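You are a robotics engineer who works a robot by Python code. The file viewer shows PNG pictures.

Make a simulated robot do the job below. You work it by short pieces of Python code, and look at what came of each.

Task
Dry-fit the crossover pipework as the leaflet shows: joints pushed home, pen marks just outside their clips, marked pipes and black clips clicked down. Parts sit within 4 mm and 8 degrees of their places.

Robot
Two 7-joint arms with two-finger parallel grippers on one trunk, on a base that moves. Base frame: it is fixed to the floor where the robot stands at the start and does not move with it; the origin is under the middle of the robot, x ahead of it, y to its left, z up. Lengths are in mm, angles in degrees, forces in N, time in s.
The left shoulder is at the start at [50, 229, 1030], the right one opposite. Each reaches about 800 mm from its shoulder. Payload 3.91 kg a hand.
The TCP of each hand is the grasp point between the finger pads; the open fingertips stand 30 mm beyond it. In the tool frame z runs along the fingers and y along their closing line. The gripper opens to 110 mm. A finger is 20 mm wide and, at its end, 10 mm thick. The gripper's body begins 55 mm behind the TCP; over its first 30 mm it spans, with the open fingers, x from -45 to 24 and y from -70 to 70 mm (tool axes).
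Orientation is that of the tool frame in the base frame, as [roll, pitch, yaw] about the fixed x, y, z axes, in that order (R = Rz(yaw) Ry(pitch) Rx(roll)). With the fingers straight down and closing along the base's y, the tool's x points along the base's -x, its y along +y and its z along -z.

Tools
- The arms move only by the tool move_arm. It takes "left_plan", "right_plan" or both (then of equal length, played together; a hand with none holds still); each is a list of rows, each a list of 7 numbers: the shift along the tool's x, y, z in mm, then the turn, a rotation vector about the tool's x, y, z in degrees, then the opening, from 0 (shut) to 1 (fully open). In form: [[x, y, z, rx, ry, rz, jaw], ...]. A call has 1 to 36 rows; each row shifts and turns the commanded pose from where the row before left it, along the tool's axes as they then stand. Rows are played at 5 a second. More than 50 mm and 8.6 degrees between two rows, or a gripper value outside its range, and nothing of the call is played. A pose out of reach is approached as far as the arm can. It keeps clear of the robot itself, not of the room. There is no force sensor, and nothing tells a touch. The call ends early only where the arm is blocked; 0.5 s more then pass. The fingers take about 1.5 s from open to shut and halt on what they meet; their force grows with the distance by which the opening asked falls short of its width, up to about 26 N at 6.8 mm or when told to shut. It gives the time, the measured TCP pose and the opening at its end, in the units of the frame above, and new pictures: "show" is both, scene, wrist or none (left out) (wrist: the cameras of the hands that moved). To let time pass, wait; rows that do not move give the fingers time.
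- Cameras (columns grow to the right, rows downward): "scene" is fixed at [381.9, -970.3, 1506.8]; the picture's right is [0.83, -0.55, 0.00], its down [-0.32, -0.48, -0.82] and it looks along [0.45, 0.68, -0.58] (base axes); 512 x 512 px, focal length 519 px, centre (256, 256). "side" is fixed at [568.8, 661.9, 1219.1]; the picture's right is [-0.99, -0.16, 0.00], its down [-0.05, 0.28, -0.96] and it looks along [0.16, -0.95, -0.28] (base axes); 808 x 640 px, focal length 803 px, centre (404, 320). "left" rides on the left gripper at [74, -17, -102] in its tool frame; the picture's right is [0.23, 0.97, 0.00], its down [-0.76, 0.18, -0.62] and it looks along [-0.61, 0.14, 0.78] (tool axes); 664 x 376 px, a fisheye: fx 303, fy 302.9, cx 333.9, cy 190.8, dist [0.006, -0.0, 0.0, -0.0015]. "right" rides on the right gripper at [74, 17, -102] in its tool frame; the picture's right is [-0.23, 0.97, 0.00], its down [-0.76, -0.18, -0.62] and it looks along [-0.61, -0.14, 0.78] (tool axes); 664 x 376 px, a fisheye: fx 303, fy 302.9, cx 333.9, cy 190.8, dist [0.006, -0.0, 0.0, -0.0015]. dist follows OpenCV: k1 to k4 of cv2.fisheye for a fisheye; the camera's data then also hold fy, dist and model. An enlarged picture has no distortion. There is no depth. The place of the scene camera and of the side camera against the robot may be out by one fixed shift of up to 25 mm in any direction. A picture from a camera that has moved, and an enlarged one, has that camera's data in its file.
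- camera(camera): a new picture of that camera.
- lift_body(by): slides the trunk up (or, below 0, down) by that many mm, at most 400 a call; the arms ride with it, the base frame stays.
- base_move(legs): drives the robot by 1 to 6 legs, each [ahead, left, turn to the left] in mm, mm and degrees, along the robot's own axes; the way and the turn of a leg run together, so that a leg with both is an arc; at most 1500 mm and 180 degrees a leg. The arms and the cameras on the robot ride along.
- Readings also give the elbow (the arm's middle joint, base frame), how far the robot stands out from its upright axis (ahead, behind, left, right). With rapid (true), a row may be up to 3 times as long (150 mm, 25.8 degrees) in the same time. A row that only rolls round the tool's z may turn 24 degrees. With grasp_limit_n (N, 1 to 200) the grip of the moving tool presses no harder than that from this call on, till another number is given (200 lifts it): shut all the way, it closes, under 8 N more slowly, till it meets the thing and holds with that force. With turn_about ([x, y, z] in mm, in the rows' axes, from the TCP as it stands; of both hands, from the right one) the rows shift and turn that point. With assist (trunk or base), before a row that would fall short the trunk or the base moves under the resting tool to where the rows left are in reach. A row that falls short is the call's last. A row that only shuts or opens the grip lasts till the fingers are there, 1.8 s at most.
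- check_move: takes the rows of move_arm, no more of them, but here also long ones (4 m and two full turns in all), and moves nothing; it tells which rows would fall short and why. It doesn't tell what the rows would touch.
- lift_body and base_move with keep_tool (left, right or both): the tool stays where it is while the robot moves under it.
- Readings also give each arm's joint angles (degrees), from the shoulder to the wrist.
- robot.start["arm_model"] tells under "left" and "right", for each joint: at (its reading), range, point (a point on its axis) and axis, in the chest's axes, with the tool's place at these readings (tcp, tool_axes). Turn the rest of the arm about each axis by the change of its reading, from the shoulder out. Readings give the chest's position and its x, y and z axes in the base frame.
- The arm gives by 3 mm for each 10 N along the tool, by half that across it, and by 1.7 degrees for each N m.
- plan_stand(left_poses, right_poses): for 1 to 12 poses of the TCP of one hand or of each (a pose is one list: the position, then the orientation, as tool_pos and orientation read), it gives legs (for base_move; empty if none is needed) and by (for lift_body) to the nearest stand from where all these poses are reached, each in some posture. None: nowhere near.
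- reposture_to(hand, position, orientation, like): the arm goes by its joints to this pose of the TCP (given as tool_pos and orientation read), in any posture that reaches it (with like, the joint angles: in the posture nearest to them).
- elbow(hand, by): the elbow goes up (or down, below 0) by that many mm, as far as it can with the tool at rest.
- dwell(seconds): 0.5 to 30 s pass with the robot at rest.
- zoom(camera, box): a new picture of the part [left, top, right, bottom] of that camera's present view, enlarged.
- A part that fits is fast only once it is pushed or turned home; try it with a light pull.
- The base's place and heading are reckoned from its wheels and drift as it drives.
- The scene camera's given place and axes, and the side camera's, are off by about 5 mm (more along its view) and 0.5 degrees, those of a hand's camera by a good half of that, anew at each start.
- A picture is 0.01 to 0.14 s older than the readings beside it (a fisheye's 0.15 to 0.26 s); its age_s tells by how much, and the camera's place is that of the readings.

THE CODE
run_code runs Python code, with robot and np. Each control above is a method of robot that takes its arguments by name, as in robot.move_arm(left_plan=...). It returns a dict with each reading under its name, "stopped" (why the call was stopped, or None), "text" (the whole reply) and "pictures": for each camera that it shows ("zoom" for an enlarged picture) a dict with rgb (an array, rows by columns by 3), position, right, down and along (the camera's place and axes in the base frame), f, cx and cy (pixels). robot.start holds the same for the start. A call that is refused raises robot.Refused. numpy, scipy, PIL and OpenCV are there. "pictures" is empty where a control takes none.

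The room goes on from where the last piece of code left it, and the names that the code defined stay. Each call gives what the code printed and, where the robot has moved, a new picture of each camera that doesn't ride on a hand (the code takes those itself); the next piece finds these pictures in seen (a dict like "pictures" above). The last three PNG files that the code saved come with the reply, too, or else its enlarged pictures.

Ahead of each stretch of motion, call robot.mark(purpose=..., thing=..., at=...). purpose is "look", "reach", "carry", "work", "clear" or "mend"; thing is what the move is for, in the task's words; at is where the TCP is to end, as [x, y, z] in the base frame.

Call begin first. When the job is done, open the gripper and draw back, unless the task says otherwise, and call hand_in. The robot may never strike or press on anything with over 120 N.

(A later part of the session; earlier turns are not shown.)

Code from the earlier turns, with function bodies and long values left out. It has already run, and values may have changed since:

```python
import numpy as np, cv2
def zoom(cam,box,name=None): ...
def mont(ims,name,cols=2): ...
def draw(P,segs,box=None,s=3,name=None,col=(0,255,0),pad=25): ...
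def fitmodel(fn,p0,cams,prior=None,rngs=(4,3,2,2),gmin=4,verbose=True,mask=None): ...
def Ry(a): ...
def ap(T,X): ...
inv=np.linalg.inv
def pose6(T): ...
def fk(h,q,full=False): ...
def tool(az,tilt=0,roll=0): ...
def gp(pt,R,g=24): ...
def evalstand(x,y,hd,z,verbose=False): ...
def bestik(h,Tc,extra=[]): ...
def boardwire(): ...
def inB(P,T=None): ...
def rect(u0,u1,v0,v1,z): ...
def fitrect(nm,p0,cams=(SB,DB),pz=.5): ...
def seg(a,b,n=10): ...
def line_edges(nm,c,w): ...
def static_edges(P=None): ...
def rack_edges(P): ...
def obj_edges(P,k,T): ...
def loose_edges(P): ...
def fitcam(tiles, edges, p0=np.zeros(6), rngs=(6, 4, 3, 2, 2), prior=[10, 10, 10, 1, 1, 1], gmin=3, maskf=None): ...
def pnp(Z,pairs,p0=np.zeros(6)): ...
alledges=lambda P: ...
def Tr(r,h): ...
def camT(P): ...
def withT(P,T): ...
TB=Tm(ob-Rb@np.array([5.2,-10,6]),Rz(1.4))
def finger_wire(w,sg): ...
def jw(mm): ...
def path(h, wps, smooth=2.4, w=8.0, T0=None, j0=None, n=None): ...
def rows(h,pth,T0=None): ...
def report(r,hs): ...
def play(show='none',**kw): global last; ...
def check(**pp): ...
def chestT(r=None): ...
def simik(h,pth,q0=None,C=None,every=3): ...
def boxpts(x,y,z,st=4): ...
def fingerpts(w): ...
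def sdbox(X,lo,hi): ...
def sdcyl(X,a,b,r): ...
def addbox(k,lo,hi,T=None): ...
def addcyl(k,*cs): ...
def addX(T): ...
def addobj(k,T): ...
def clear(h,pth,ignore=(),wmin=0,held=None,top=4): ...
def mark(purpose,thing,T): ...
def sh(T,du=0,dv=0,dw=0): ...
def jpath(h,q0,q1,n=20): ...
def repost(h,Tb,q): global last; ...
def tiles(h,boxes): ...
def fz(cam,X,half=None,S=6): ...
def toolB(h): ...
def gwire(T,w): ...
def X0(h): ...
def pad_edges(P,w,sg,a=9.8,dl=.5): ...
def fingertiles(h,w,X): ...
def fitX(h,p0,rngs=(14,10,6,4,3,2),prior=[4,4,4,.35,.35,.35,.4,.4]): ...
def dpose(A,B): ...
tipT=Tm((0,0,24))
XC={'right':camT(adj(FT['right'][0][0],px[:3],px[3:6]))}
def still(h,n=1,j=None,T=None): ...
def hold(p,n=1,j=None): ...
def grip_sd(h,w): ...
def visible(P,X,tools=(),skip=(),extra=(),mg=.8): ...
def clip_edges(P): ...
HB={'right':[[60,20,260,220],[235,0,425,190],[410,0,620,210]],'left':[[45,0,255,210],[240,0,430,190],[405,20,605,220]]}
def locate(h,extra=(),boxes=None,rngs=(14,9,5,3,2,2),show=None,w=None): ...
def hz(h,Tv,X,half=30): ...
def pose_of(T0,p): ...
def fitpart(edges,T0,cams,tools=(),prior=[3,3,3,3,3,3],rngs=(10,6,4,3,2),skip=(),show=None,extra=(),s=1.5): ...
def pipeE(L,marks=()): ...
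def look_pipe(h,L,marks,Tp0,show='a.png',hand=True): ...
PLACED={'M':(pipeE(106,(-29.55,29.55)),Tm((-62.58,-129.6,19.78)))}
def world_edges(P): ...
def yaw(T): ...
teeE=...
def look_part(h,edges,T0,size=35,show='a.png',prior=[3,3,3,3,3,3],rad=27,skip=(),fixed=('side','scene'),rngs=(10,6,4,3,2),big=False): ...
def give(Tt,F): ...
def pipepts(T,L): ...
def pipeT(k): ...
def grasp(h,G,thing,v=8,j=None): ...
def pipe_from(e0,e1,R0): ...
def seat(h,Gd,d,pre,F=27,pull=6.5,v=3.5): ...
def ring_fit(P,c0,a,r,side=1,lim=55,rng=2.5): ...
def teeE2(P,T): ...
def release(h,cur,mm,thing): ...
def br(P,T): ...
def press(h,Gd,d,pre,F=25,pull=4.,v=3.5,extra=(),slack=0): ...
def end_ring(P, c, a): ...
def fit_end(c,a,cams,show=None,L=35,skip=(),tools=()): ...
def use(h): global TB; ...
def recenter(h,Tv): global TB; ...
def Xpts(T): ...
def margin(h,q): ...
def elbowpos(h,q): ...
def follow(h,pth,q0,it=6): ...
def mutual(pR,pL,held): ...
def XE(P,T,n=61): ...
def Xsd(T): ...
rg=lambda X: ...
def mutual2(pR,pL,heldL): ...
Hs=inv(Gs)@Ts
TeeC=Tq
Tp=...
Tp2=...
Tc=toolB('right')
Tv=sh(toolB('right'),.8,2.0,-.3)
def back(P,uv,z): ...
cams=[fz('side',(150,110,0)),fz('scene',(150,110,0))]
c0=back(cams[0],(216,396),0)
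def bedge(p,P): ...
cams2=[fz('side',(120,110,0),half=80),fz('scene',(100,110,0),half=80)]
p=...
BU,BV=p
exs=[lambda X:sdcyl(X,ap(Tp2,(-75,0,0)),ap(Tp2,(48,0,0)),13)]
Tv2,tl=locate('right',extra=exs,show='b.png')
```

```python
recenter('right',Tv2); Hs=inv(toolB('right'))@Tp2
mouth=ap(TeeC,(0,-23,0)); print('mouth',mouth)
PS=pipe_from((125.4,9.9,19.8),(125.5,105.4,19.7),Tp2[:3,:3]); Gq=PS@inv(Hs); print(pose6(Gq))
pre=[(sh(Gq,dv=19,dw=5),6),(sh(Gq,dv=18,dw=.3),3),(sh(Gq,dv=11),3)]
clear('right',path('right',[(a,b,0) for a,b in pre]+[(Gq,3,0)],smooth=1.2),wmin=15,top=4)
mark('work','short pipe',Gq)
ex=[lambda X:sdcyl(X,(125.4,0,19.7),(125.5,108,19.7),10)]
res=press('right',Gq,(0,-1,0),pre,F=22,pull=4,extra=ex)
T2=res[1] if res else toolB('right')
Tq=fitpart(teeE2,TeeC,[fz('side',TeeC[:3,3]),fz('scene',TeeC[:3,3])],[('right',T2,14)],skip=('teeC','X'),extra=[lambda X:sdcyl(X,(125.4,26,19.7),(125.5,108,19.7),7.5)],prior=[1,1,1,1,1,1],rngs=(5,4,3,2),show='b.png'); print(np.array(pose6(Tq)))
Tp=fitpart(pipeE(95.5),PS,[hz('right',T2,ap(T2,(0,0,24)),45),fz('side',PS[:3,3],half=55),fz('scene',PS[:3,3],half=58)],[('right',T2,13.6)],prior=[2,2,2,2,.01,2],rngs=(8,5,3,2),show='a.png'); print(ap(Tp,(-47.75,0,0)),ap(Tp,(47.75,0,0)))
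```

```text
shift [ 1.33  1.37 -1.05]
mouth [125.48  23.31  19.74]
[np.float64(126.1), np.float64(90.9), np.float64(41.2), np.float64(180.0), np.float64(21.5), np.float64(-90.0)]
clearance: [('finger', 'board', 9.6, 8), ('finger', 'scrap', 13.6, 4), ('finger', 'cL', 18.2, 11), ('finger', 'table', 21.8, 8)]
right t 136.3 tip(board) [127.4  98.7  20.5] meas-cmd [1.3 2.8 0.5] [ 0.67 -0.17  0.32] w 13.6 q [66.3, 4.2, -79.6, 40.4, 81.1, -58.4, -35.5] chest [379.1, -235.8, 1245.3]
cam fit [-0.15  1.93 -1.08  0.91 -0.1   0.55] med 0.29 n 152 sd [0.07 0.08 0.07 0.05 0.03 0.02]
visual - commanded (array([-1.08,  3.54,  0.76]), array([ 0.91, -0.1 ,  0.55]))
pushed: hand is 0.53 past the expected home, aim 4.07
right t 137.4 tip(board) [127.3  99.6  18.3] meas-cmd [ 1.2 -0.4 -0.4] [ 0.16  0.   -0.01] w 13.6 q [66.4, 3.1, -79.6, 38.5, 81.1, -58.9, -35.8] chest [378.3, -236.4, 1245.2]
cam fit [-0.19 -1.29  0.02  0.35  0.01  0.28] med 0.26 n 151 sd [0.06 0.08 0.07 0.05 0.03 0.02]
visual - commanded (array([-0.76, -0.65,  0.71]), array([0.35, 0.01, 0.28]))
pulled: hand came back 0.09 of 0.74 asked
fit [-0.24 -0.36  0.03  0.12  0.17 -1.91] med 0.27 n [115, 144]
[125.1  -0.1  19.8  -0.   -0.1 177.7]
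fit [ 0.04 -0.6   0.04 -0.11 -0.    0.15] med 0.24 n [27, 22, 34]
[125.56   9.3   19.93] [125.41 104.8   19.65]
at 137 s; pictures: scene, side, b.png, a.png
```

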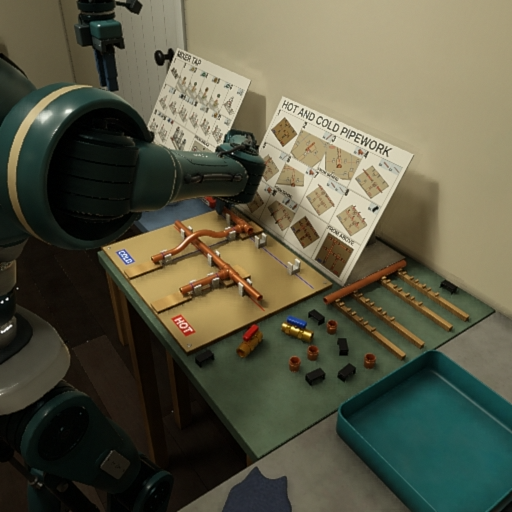

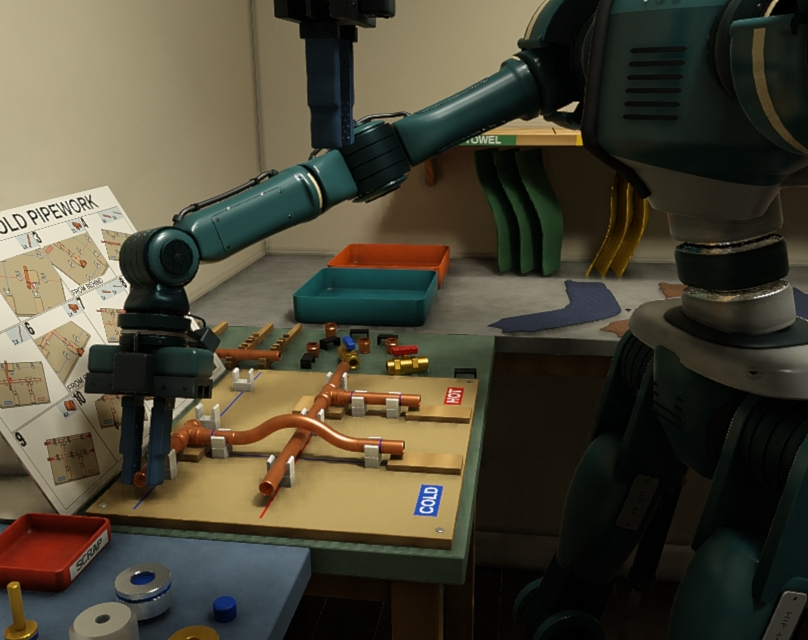

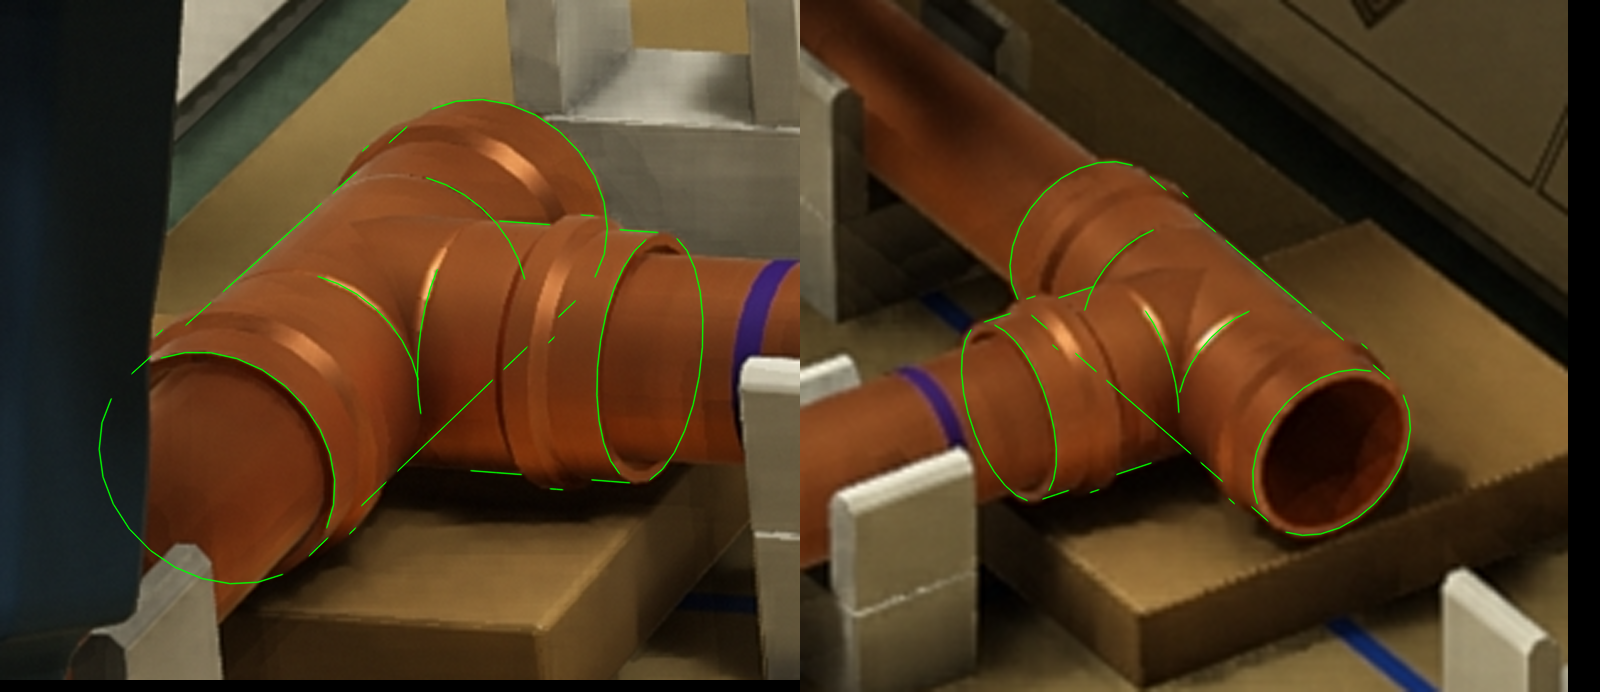

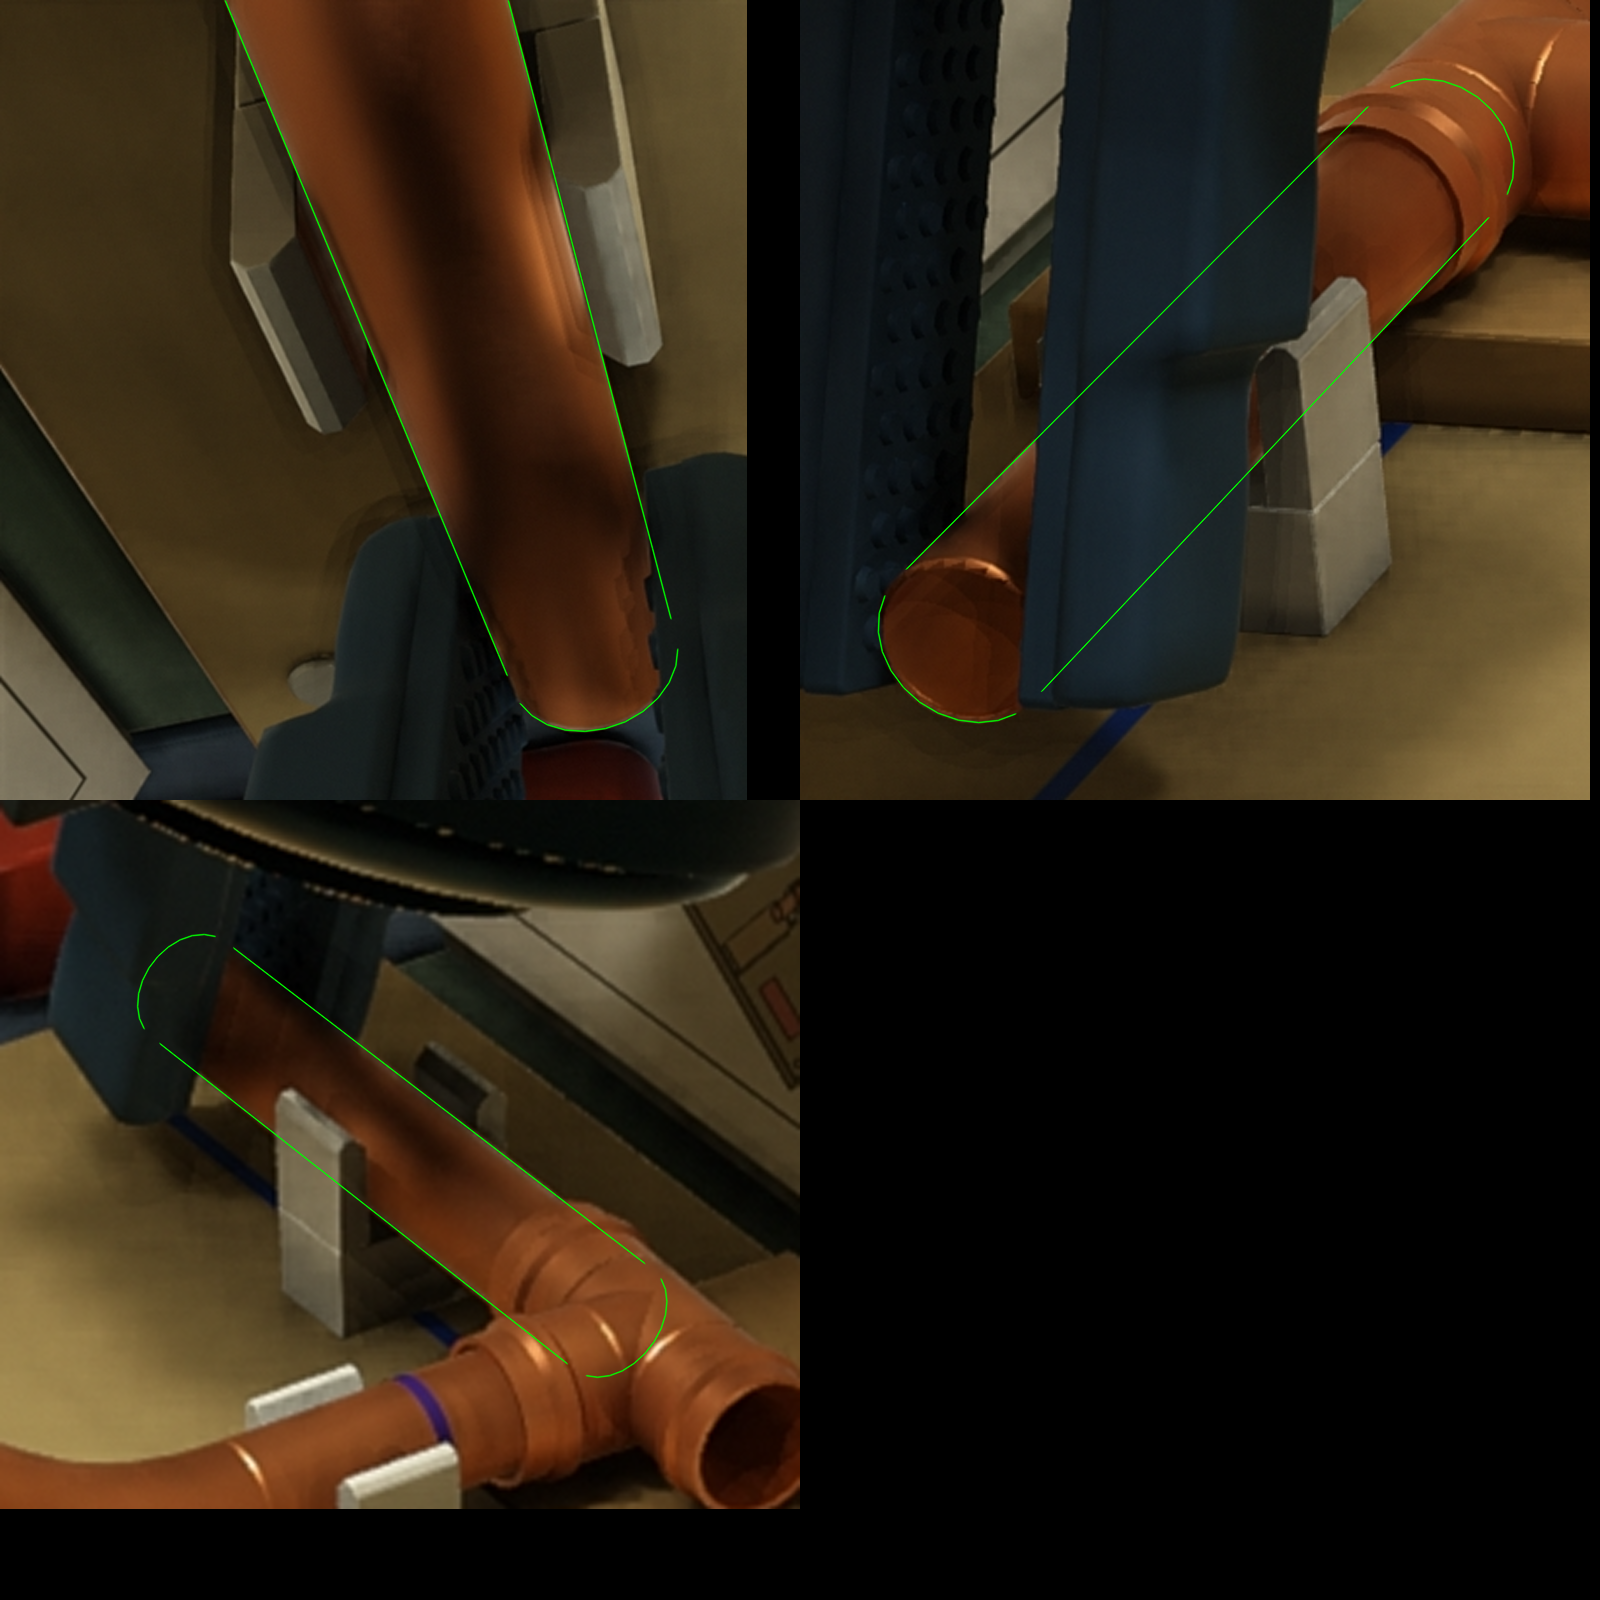

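```python
cur=res[0]
release('right',cur,24,'short pipe')
Tv,tl=locate('right',extra=ex)
Tq=fitpart(teeE2,Tq,[fz('side',TeeC[:3,3]),fz('scene',TeeC[:3,3])],[('right',Tv,24)],skip=('teeC','X'),extra=[lambda X:sdcyl(X,(125.4,26,19.7),(125.5,108,19.7),7.5)],prior=[1,1,1,1,1,1],rngs=(5,4,3,2),show='b.png'); print(np.array(pose6(Tq)))
Tp=fitpart(pipeE(95.5),Tp,[hz('right',Tv,ap(Tv,(0,0,24)),45),fz('side',PS[:3,3],half=55),fz('scene',PS[:3,3],half=58)],[('right',Tv,24)],prior=[2,2,2,2,.01,2],rngs=(14,8,5,3,2),show='a.png'); print(ap(Tp,(-47.75,0,0)),ap(Tp,(47.75,0,0)))
```

```text
right t 138.1 tip(board) [127.4  99.6  18.2] meas-cmd [ 1.3  0.3 -0.7] [ 0.16  0.   -0.01] w 23.9 q [66.4, 3.1, -79.6, 38.5, 81.1, -58.9, -35.8] chest [378.3, -236.4, 1245.2]
cam fit [-0.1  -0.49 -0.17  0.31  0.08  0.21] med 0.25 n 149 sd [0.06 0.08 0.07 0.06 0.03 0.02]
visual - commanded (array([-0.65,  0.07,  0.42]), array([0.31, 0.08, 0.21]))
fit [-0.02  0.05  0.05  0.27 -0.06  0.06] med 0.27 n [107, 144]
[125.1  -0.   19.9  -0.3  -0.1 177.7]
fit [ 0.31  0.02  0.    0.02 -0.   -0.26] med 0.24 n [43, 30, 38]
[125.65   9.32  19.92] [125.94 104.82  19.67]
at 138 s; pictures: scene, side, b.png, a.png
```

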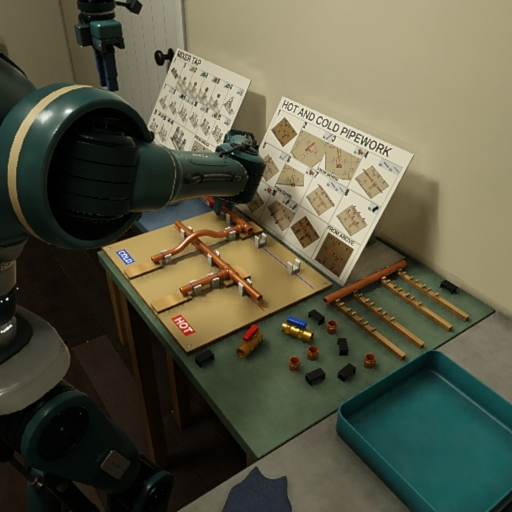

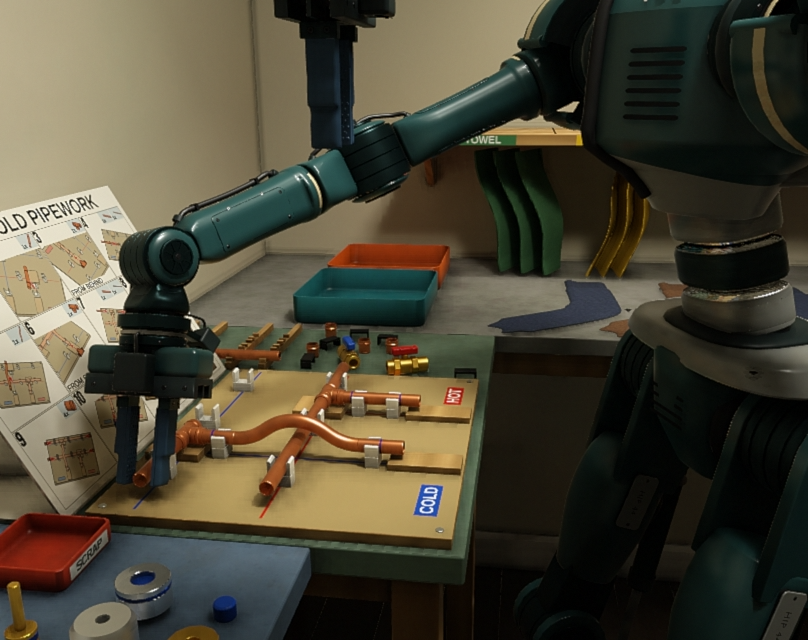

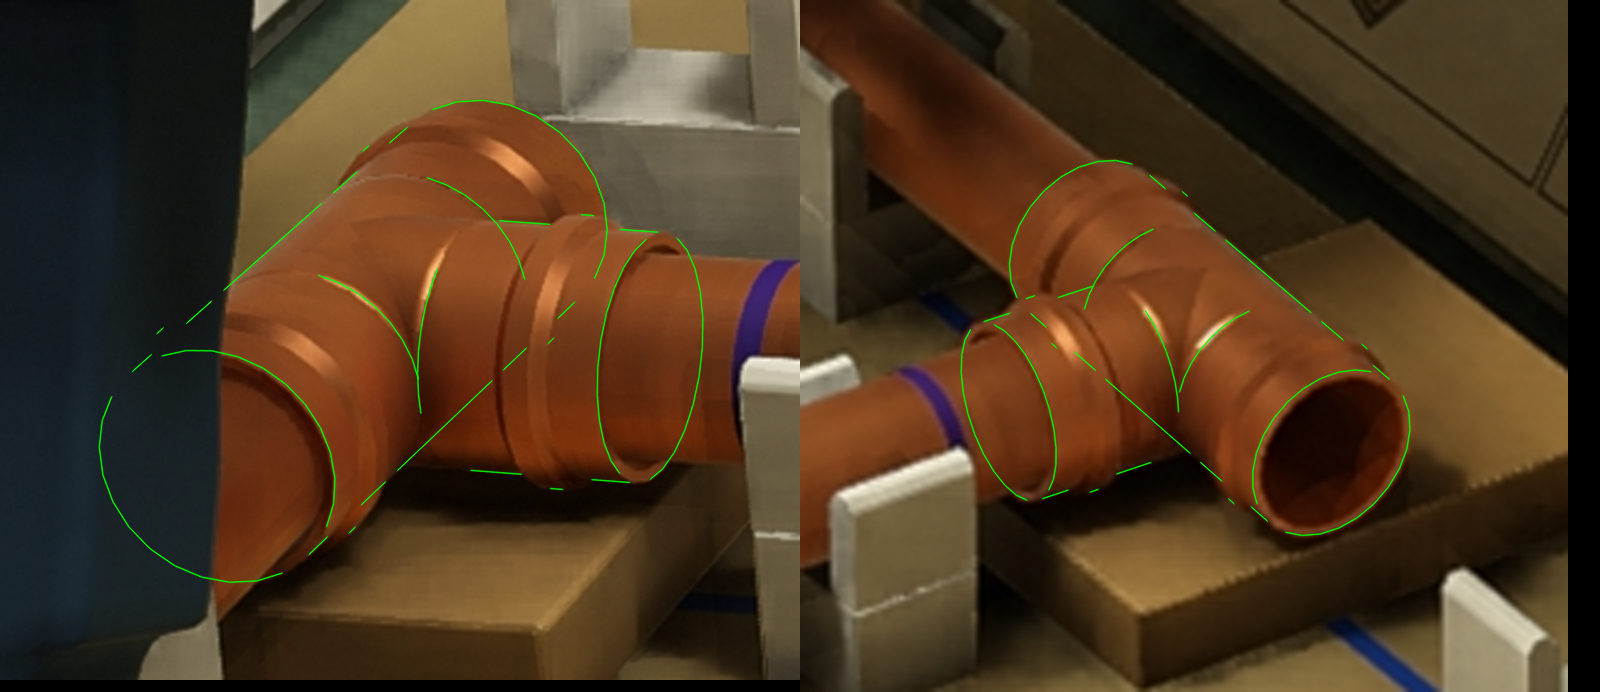

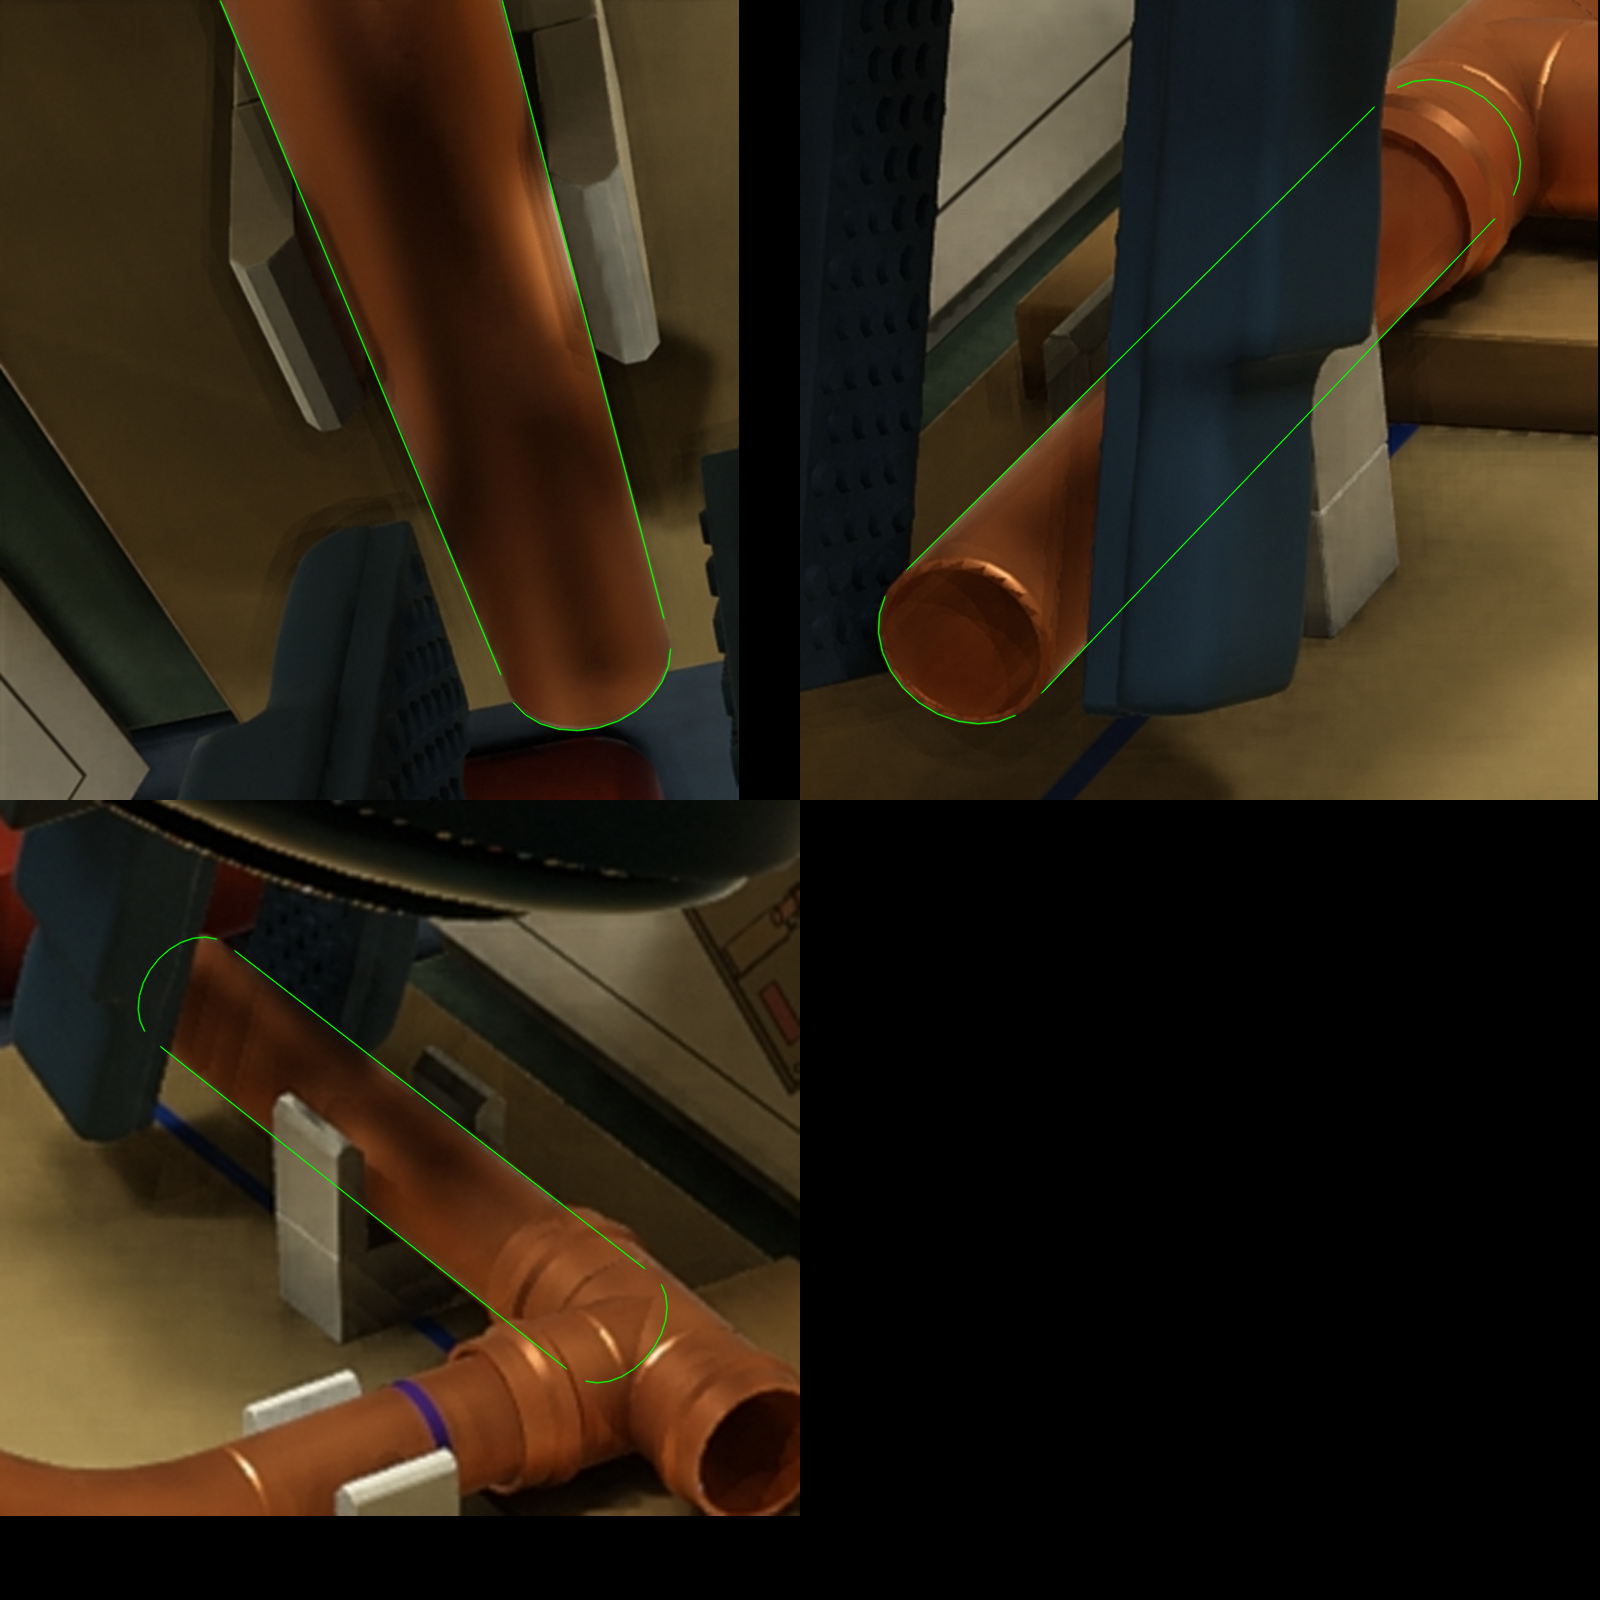

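```python
TeeC=Tq; addobj('teeC',TeeC); PLACED['teeC']=(teeE,TeeC); addcyl('S1',(ap(Tp,(-47.75,0,0)),ap(Tp,(47.75,0,0)),7.5)); PS1=Tp
b=ap(TeeC,(0,16.8,0)); print('bead',b)
Gk=gp((b[0],-23.0,19.9),tool(88,3),24)
pthA=path('right',[(sh(cur,dv=-6,dw=28),14,jw(30)),(sh(Gk,dv=15,dw=32),35,jw(30)),(sh(Gk,dw=17),12,jw(30))])
clear('right',pthA+[(TB@Gk,jw(30)),(TB@Gk,jw(21))],top=6)
mark('reach','tee',Gk); r=play(right=hold(pthA,2))
Tv,T=look_part('right',teeE2,TeeC,size=40,prior=[1,1,1,1,1,1],rngs=(5,4,3,2),skip=('teeC','X'),rad=0); recenter('right',Tv)
```

```text
bead [124.39 -16.79  19.77]
clearance: [('finger', 'teeC', 0.5, 10), ('finger', 'bC', 4.5, 9), ('finger', 'S1', 4.6, 0), ('finger', 'X', 5.4, 9), ('finger', 'cb2', 9.3, 9), ('finger', 'cL', 11.3, 3)]
right t 140.4 tip(board) [126.9 -22.6  36.1] meas-cmd [ 2.7  0.3 -0.8] [ 0.2   0.3  -0.18] w 29.7 q [71.4, 18.5, -88.1, 60.8, 77.8, -75.0, -21.3] chest [378.3, -236.4, 1245.3]
cam fit [ 0.07 -0.44 -0.08  0.32  0.28  0.01] med 0.25 n 525 sd [0.09 0.13 0.04 0.04 0.03 0.01]
visual - commanded (array([-0.55,  0.25,  0.27]), array([0.32, 0.28, 0.01]))
fit [ 0.03 -0.01 -0.06 -0.21  0.16 -0.04] med 0.26 n [102, 122, 84]
part [125.1  -0.   19.8  -0.1  -0.2 177.7]
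shift [-0.55  0.25  0.27]
at 140 s; pictures: scene, side, a.png
```

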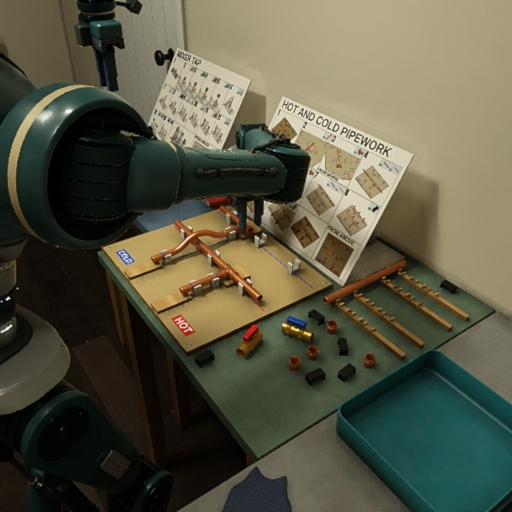

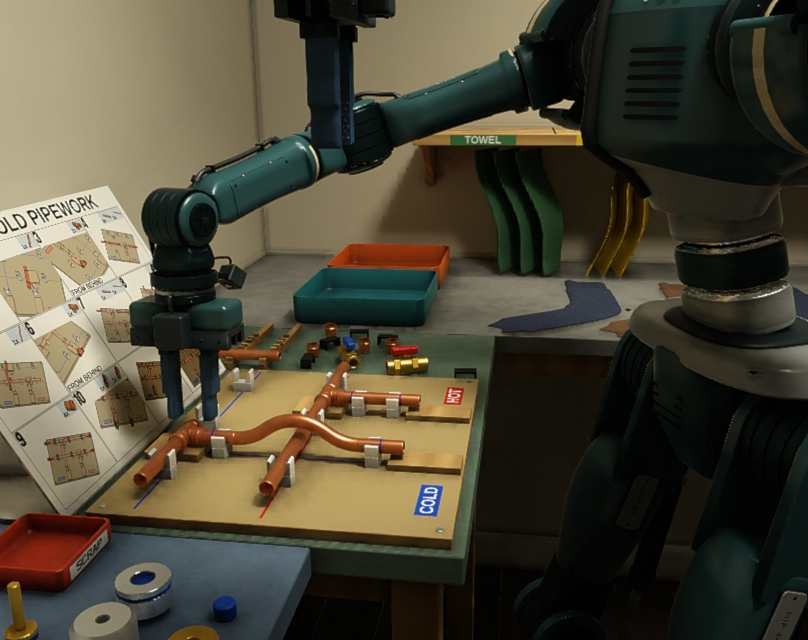

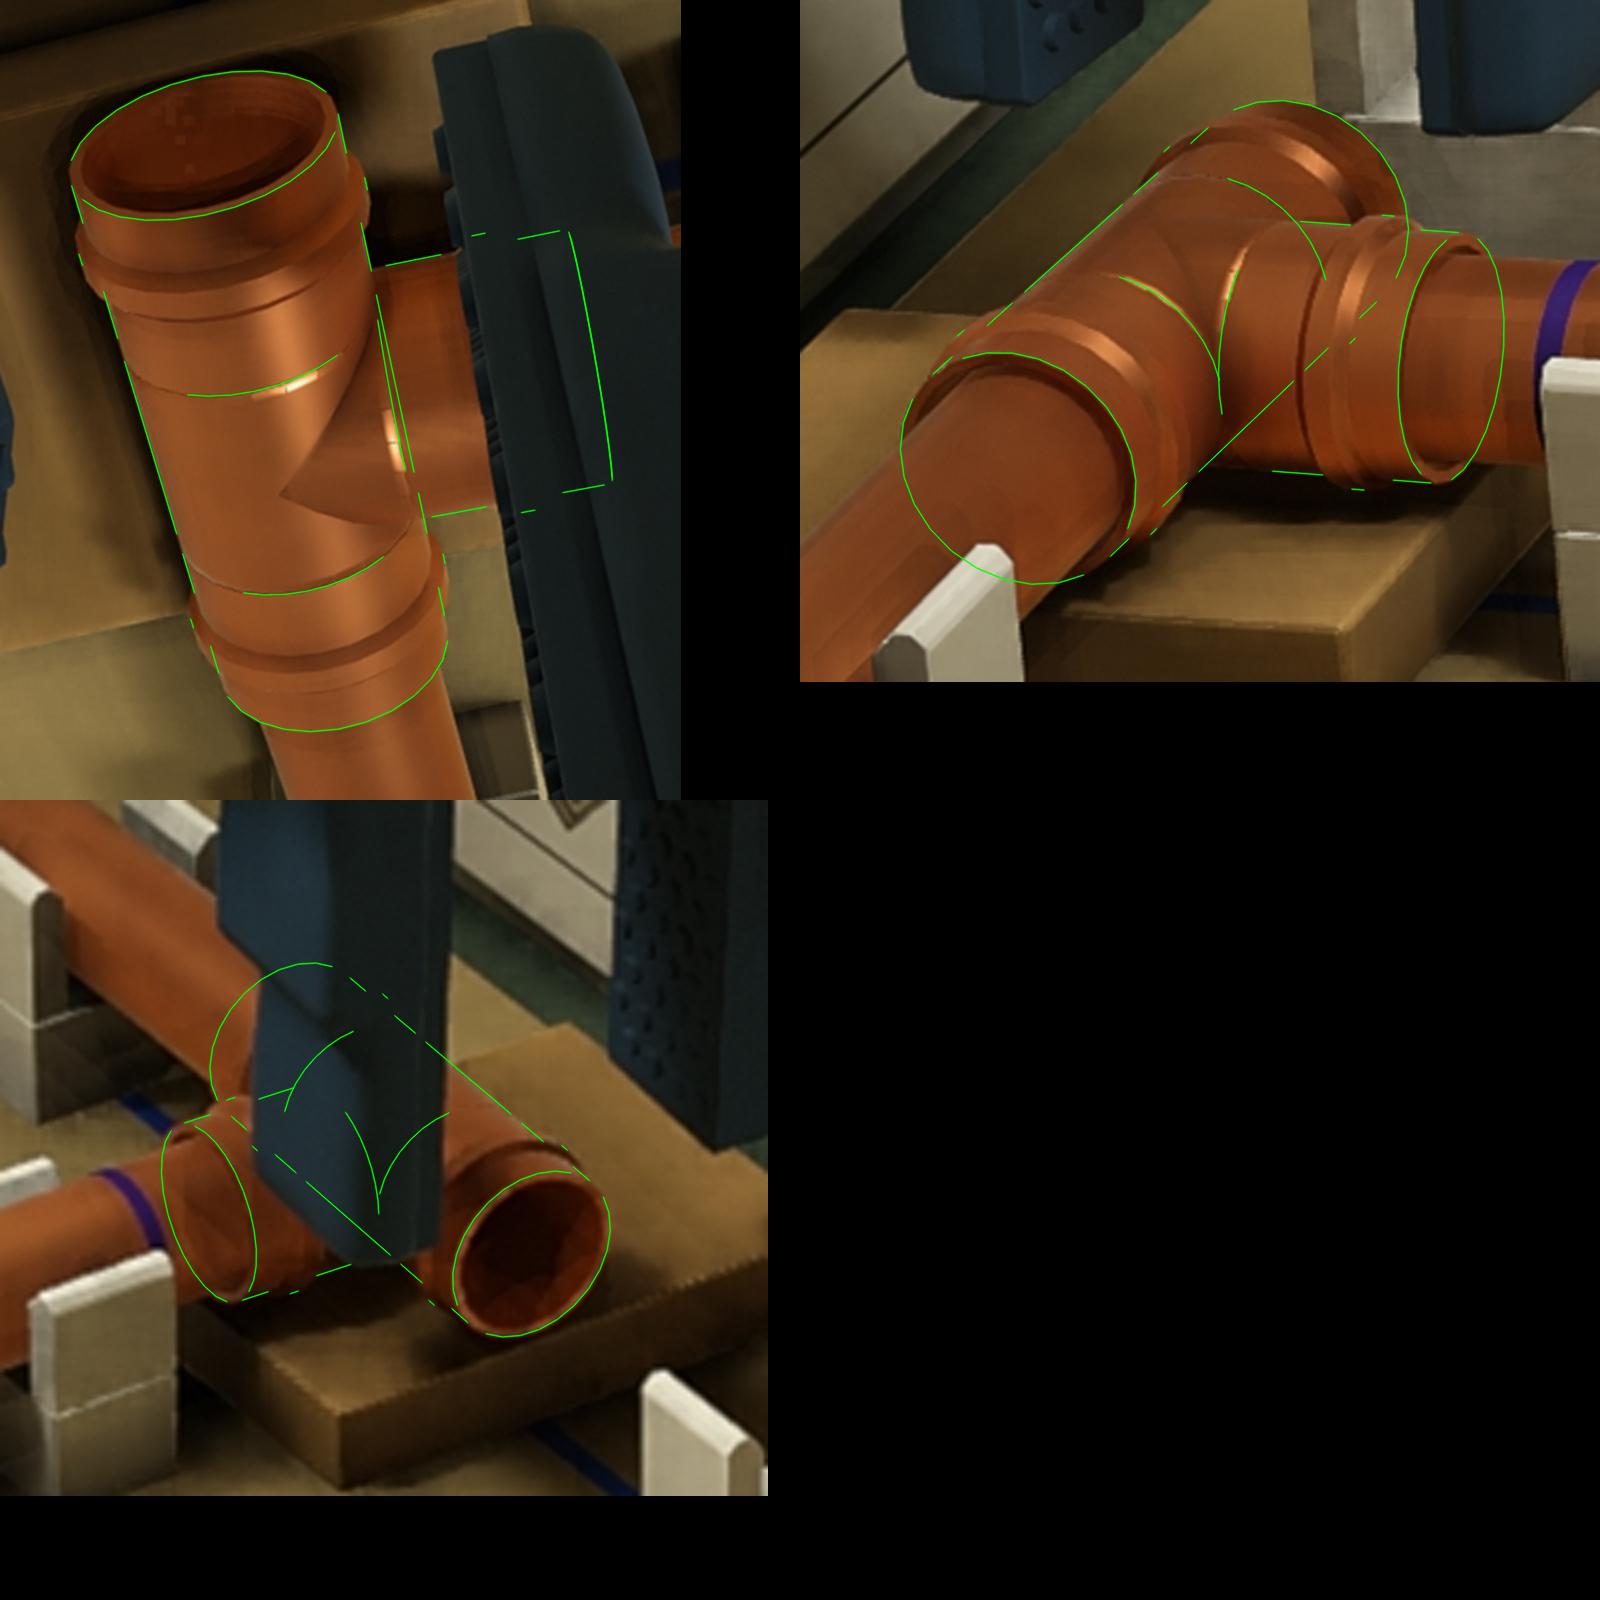

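```python
Gk2=sh(Gk,du=-.25)
w=grasp('right',Gk2,'tee',v=6)
PLs=PLACED.pop('teeC')
ex=[lambda X:np.linalg.norm(X-TeeC[:3,3],axis=1)-26]
T1,_=locate('right',extra=ex)
def teenow(Tv,w,T0,show='a.png'):
    T=fitpart(teeE2,T0,[hz('right',Tv,T0[:3,3],40),fz('side',T0[:3,3]),fz('scene',T0[:3,3])],[('right',Tv,w)],skip=('teeC','X'),prior=[1,1,1,1,1,1],rngs=(5,4,3,2),show=show); print('tee',T[:3,3].round(2),round(yaw(T),2)); return T
Ta=teenow(T1,w,TeeC)
s1=(T1@tipT)[0,3]; Gh=sh(Gk2,du=s1-(Gk2@tipT)[0,3])
mark('work','tee',Gh)
r=play(right=hold(path('right',[(give(Gh,(4,0,0)),3,0)],smooth=1),2))
T2,_=locate('right',extra=ex); print('came back',(T2@tipT)[0,3]-s1,'asked',(toolB('right')@tipT)[0,3]-s1)
Tb_=teenow(T2,w,Ta,'b.png')
```

```text
right t 142.1 tip(board) [126.1 -23.1  18.1] meas-cmd [ 2.1 -0.2 -1.8] [ 0.2   0.3  -0.18] w 18.9 q [69.8, 17.6, -88.3, 58.5, 77.1, -73.4, -22.5] chest [378.4, -236.4, 1245.3]
cam fit [ 0.87 -1.14  0.45  0.31  0.32  0.01] med 0.25 n 363 sd [0.1  0.14 0.07 0.04 0.03 0.02]
visual - commanded (array([ 0.17, -0.46,  0.77]), array([0.31, 0.32, 0.01]))
fit [ 0.2   0.05  0.02 -0.23  0.    0.43] med 0.48 n [55, 117, 66]
tee [125.25   0.05  19.88] 178.17
right t 143.0 tip(board) [127.  -22.2  19.2] meas-cmd [ 2.1  0.7 -0.7] [ 0.3   0.3  -0.18] w 18.9 q [69.8, 17.6, -88.2, 58.3, 77.1, -73.4, -22.7] chest [378.3, -236.3, 1245.3]
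cam fit [ 0.87 -1.33  0.41  0.36  0.32  0.06] med 0.25 n 380 sd [0.08 0.14 0.06 0.04 0.03 0.02]
visual - commanded (array([ 0.1 , -0.53,  0.8 ]), array([0.36, 0.32, 0.06]))
came back 0.7633640034860463 asked 0.6680017748035709
fit [ 0.71 -0.1   0.04 -0.01 -0.01  0.05] med 0.48 n [54, 117, 62]
tee [125.96  -0.05  19.91] 178.21
at 143 s; pictures: scene, side, a.png, b.png
```

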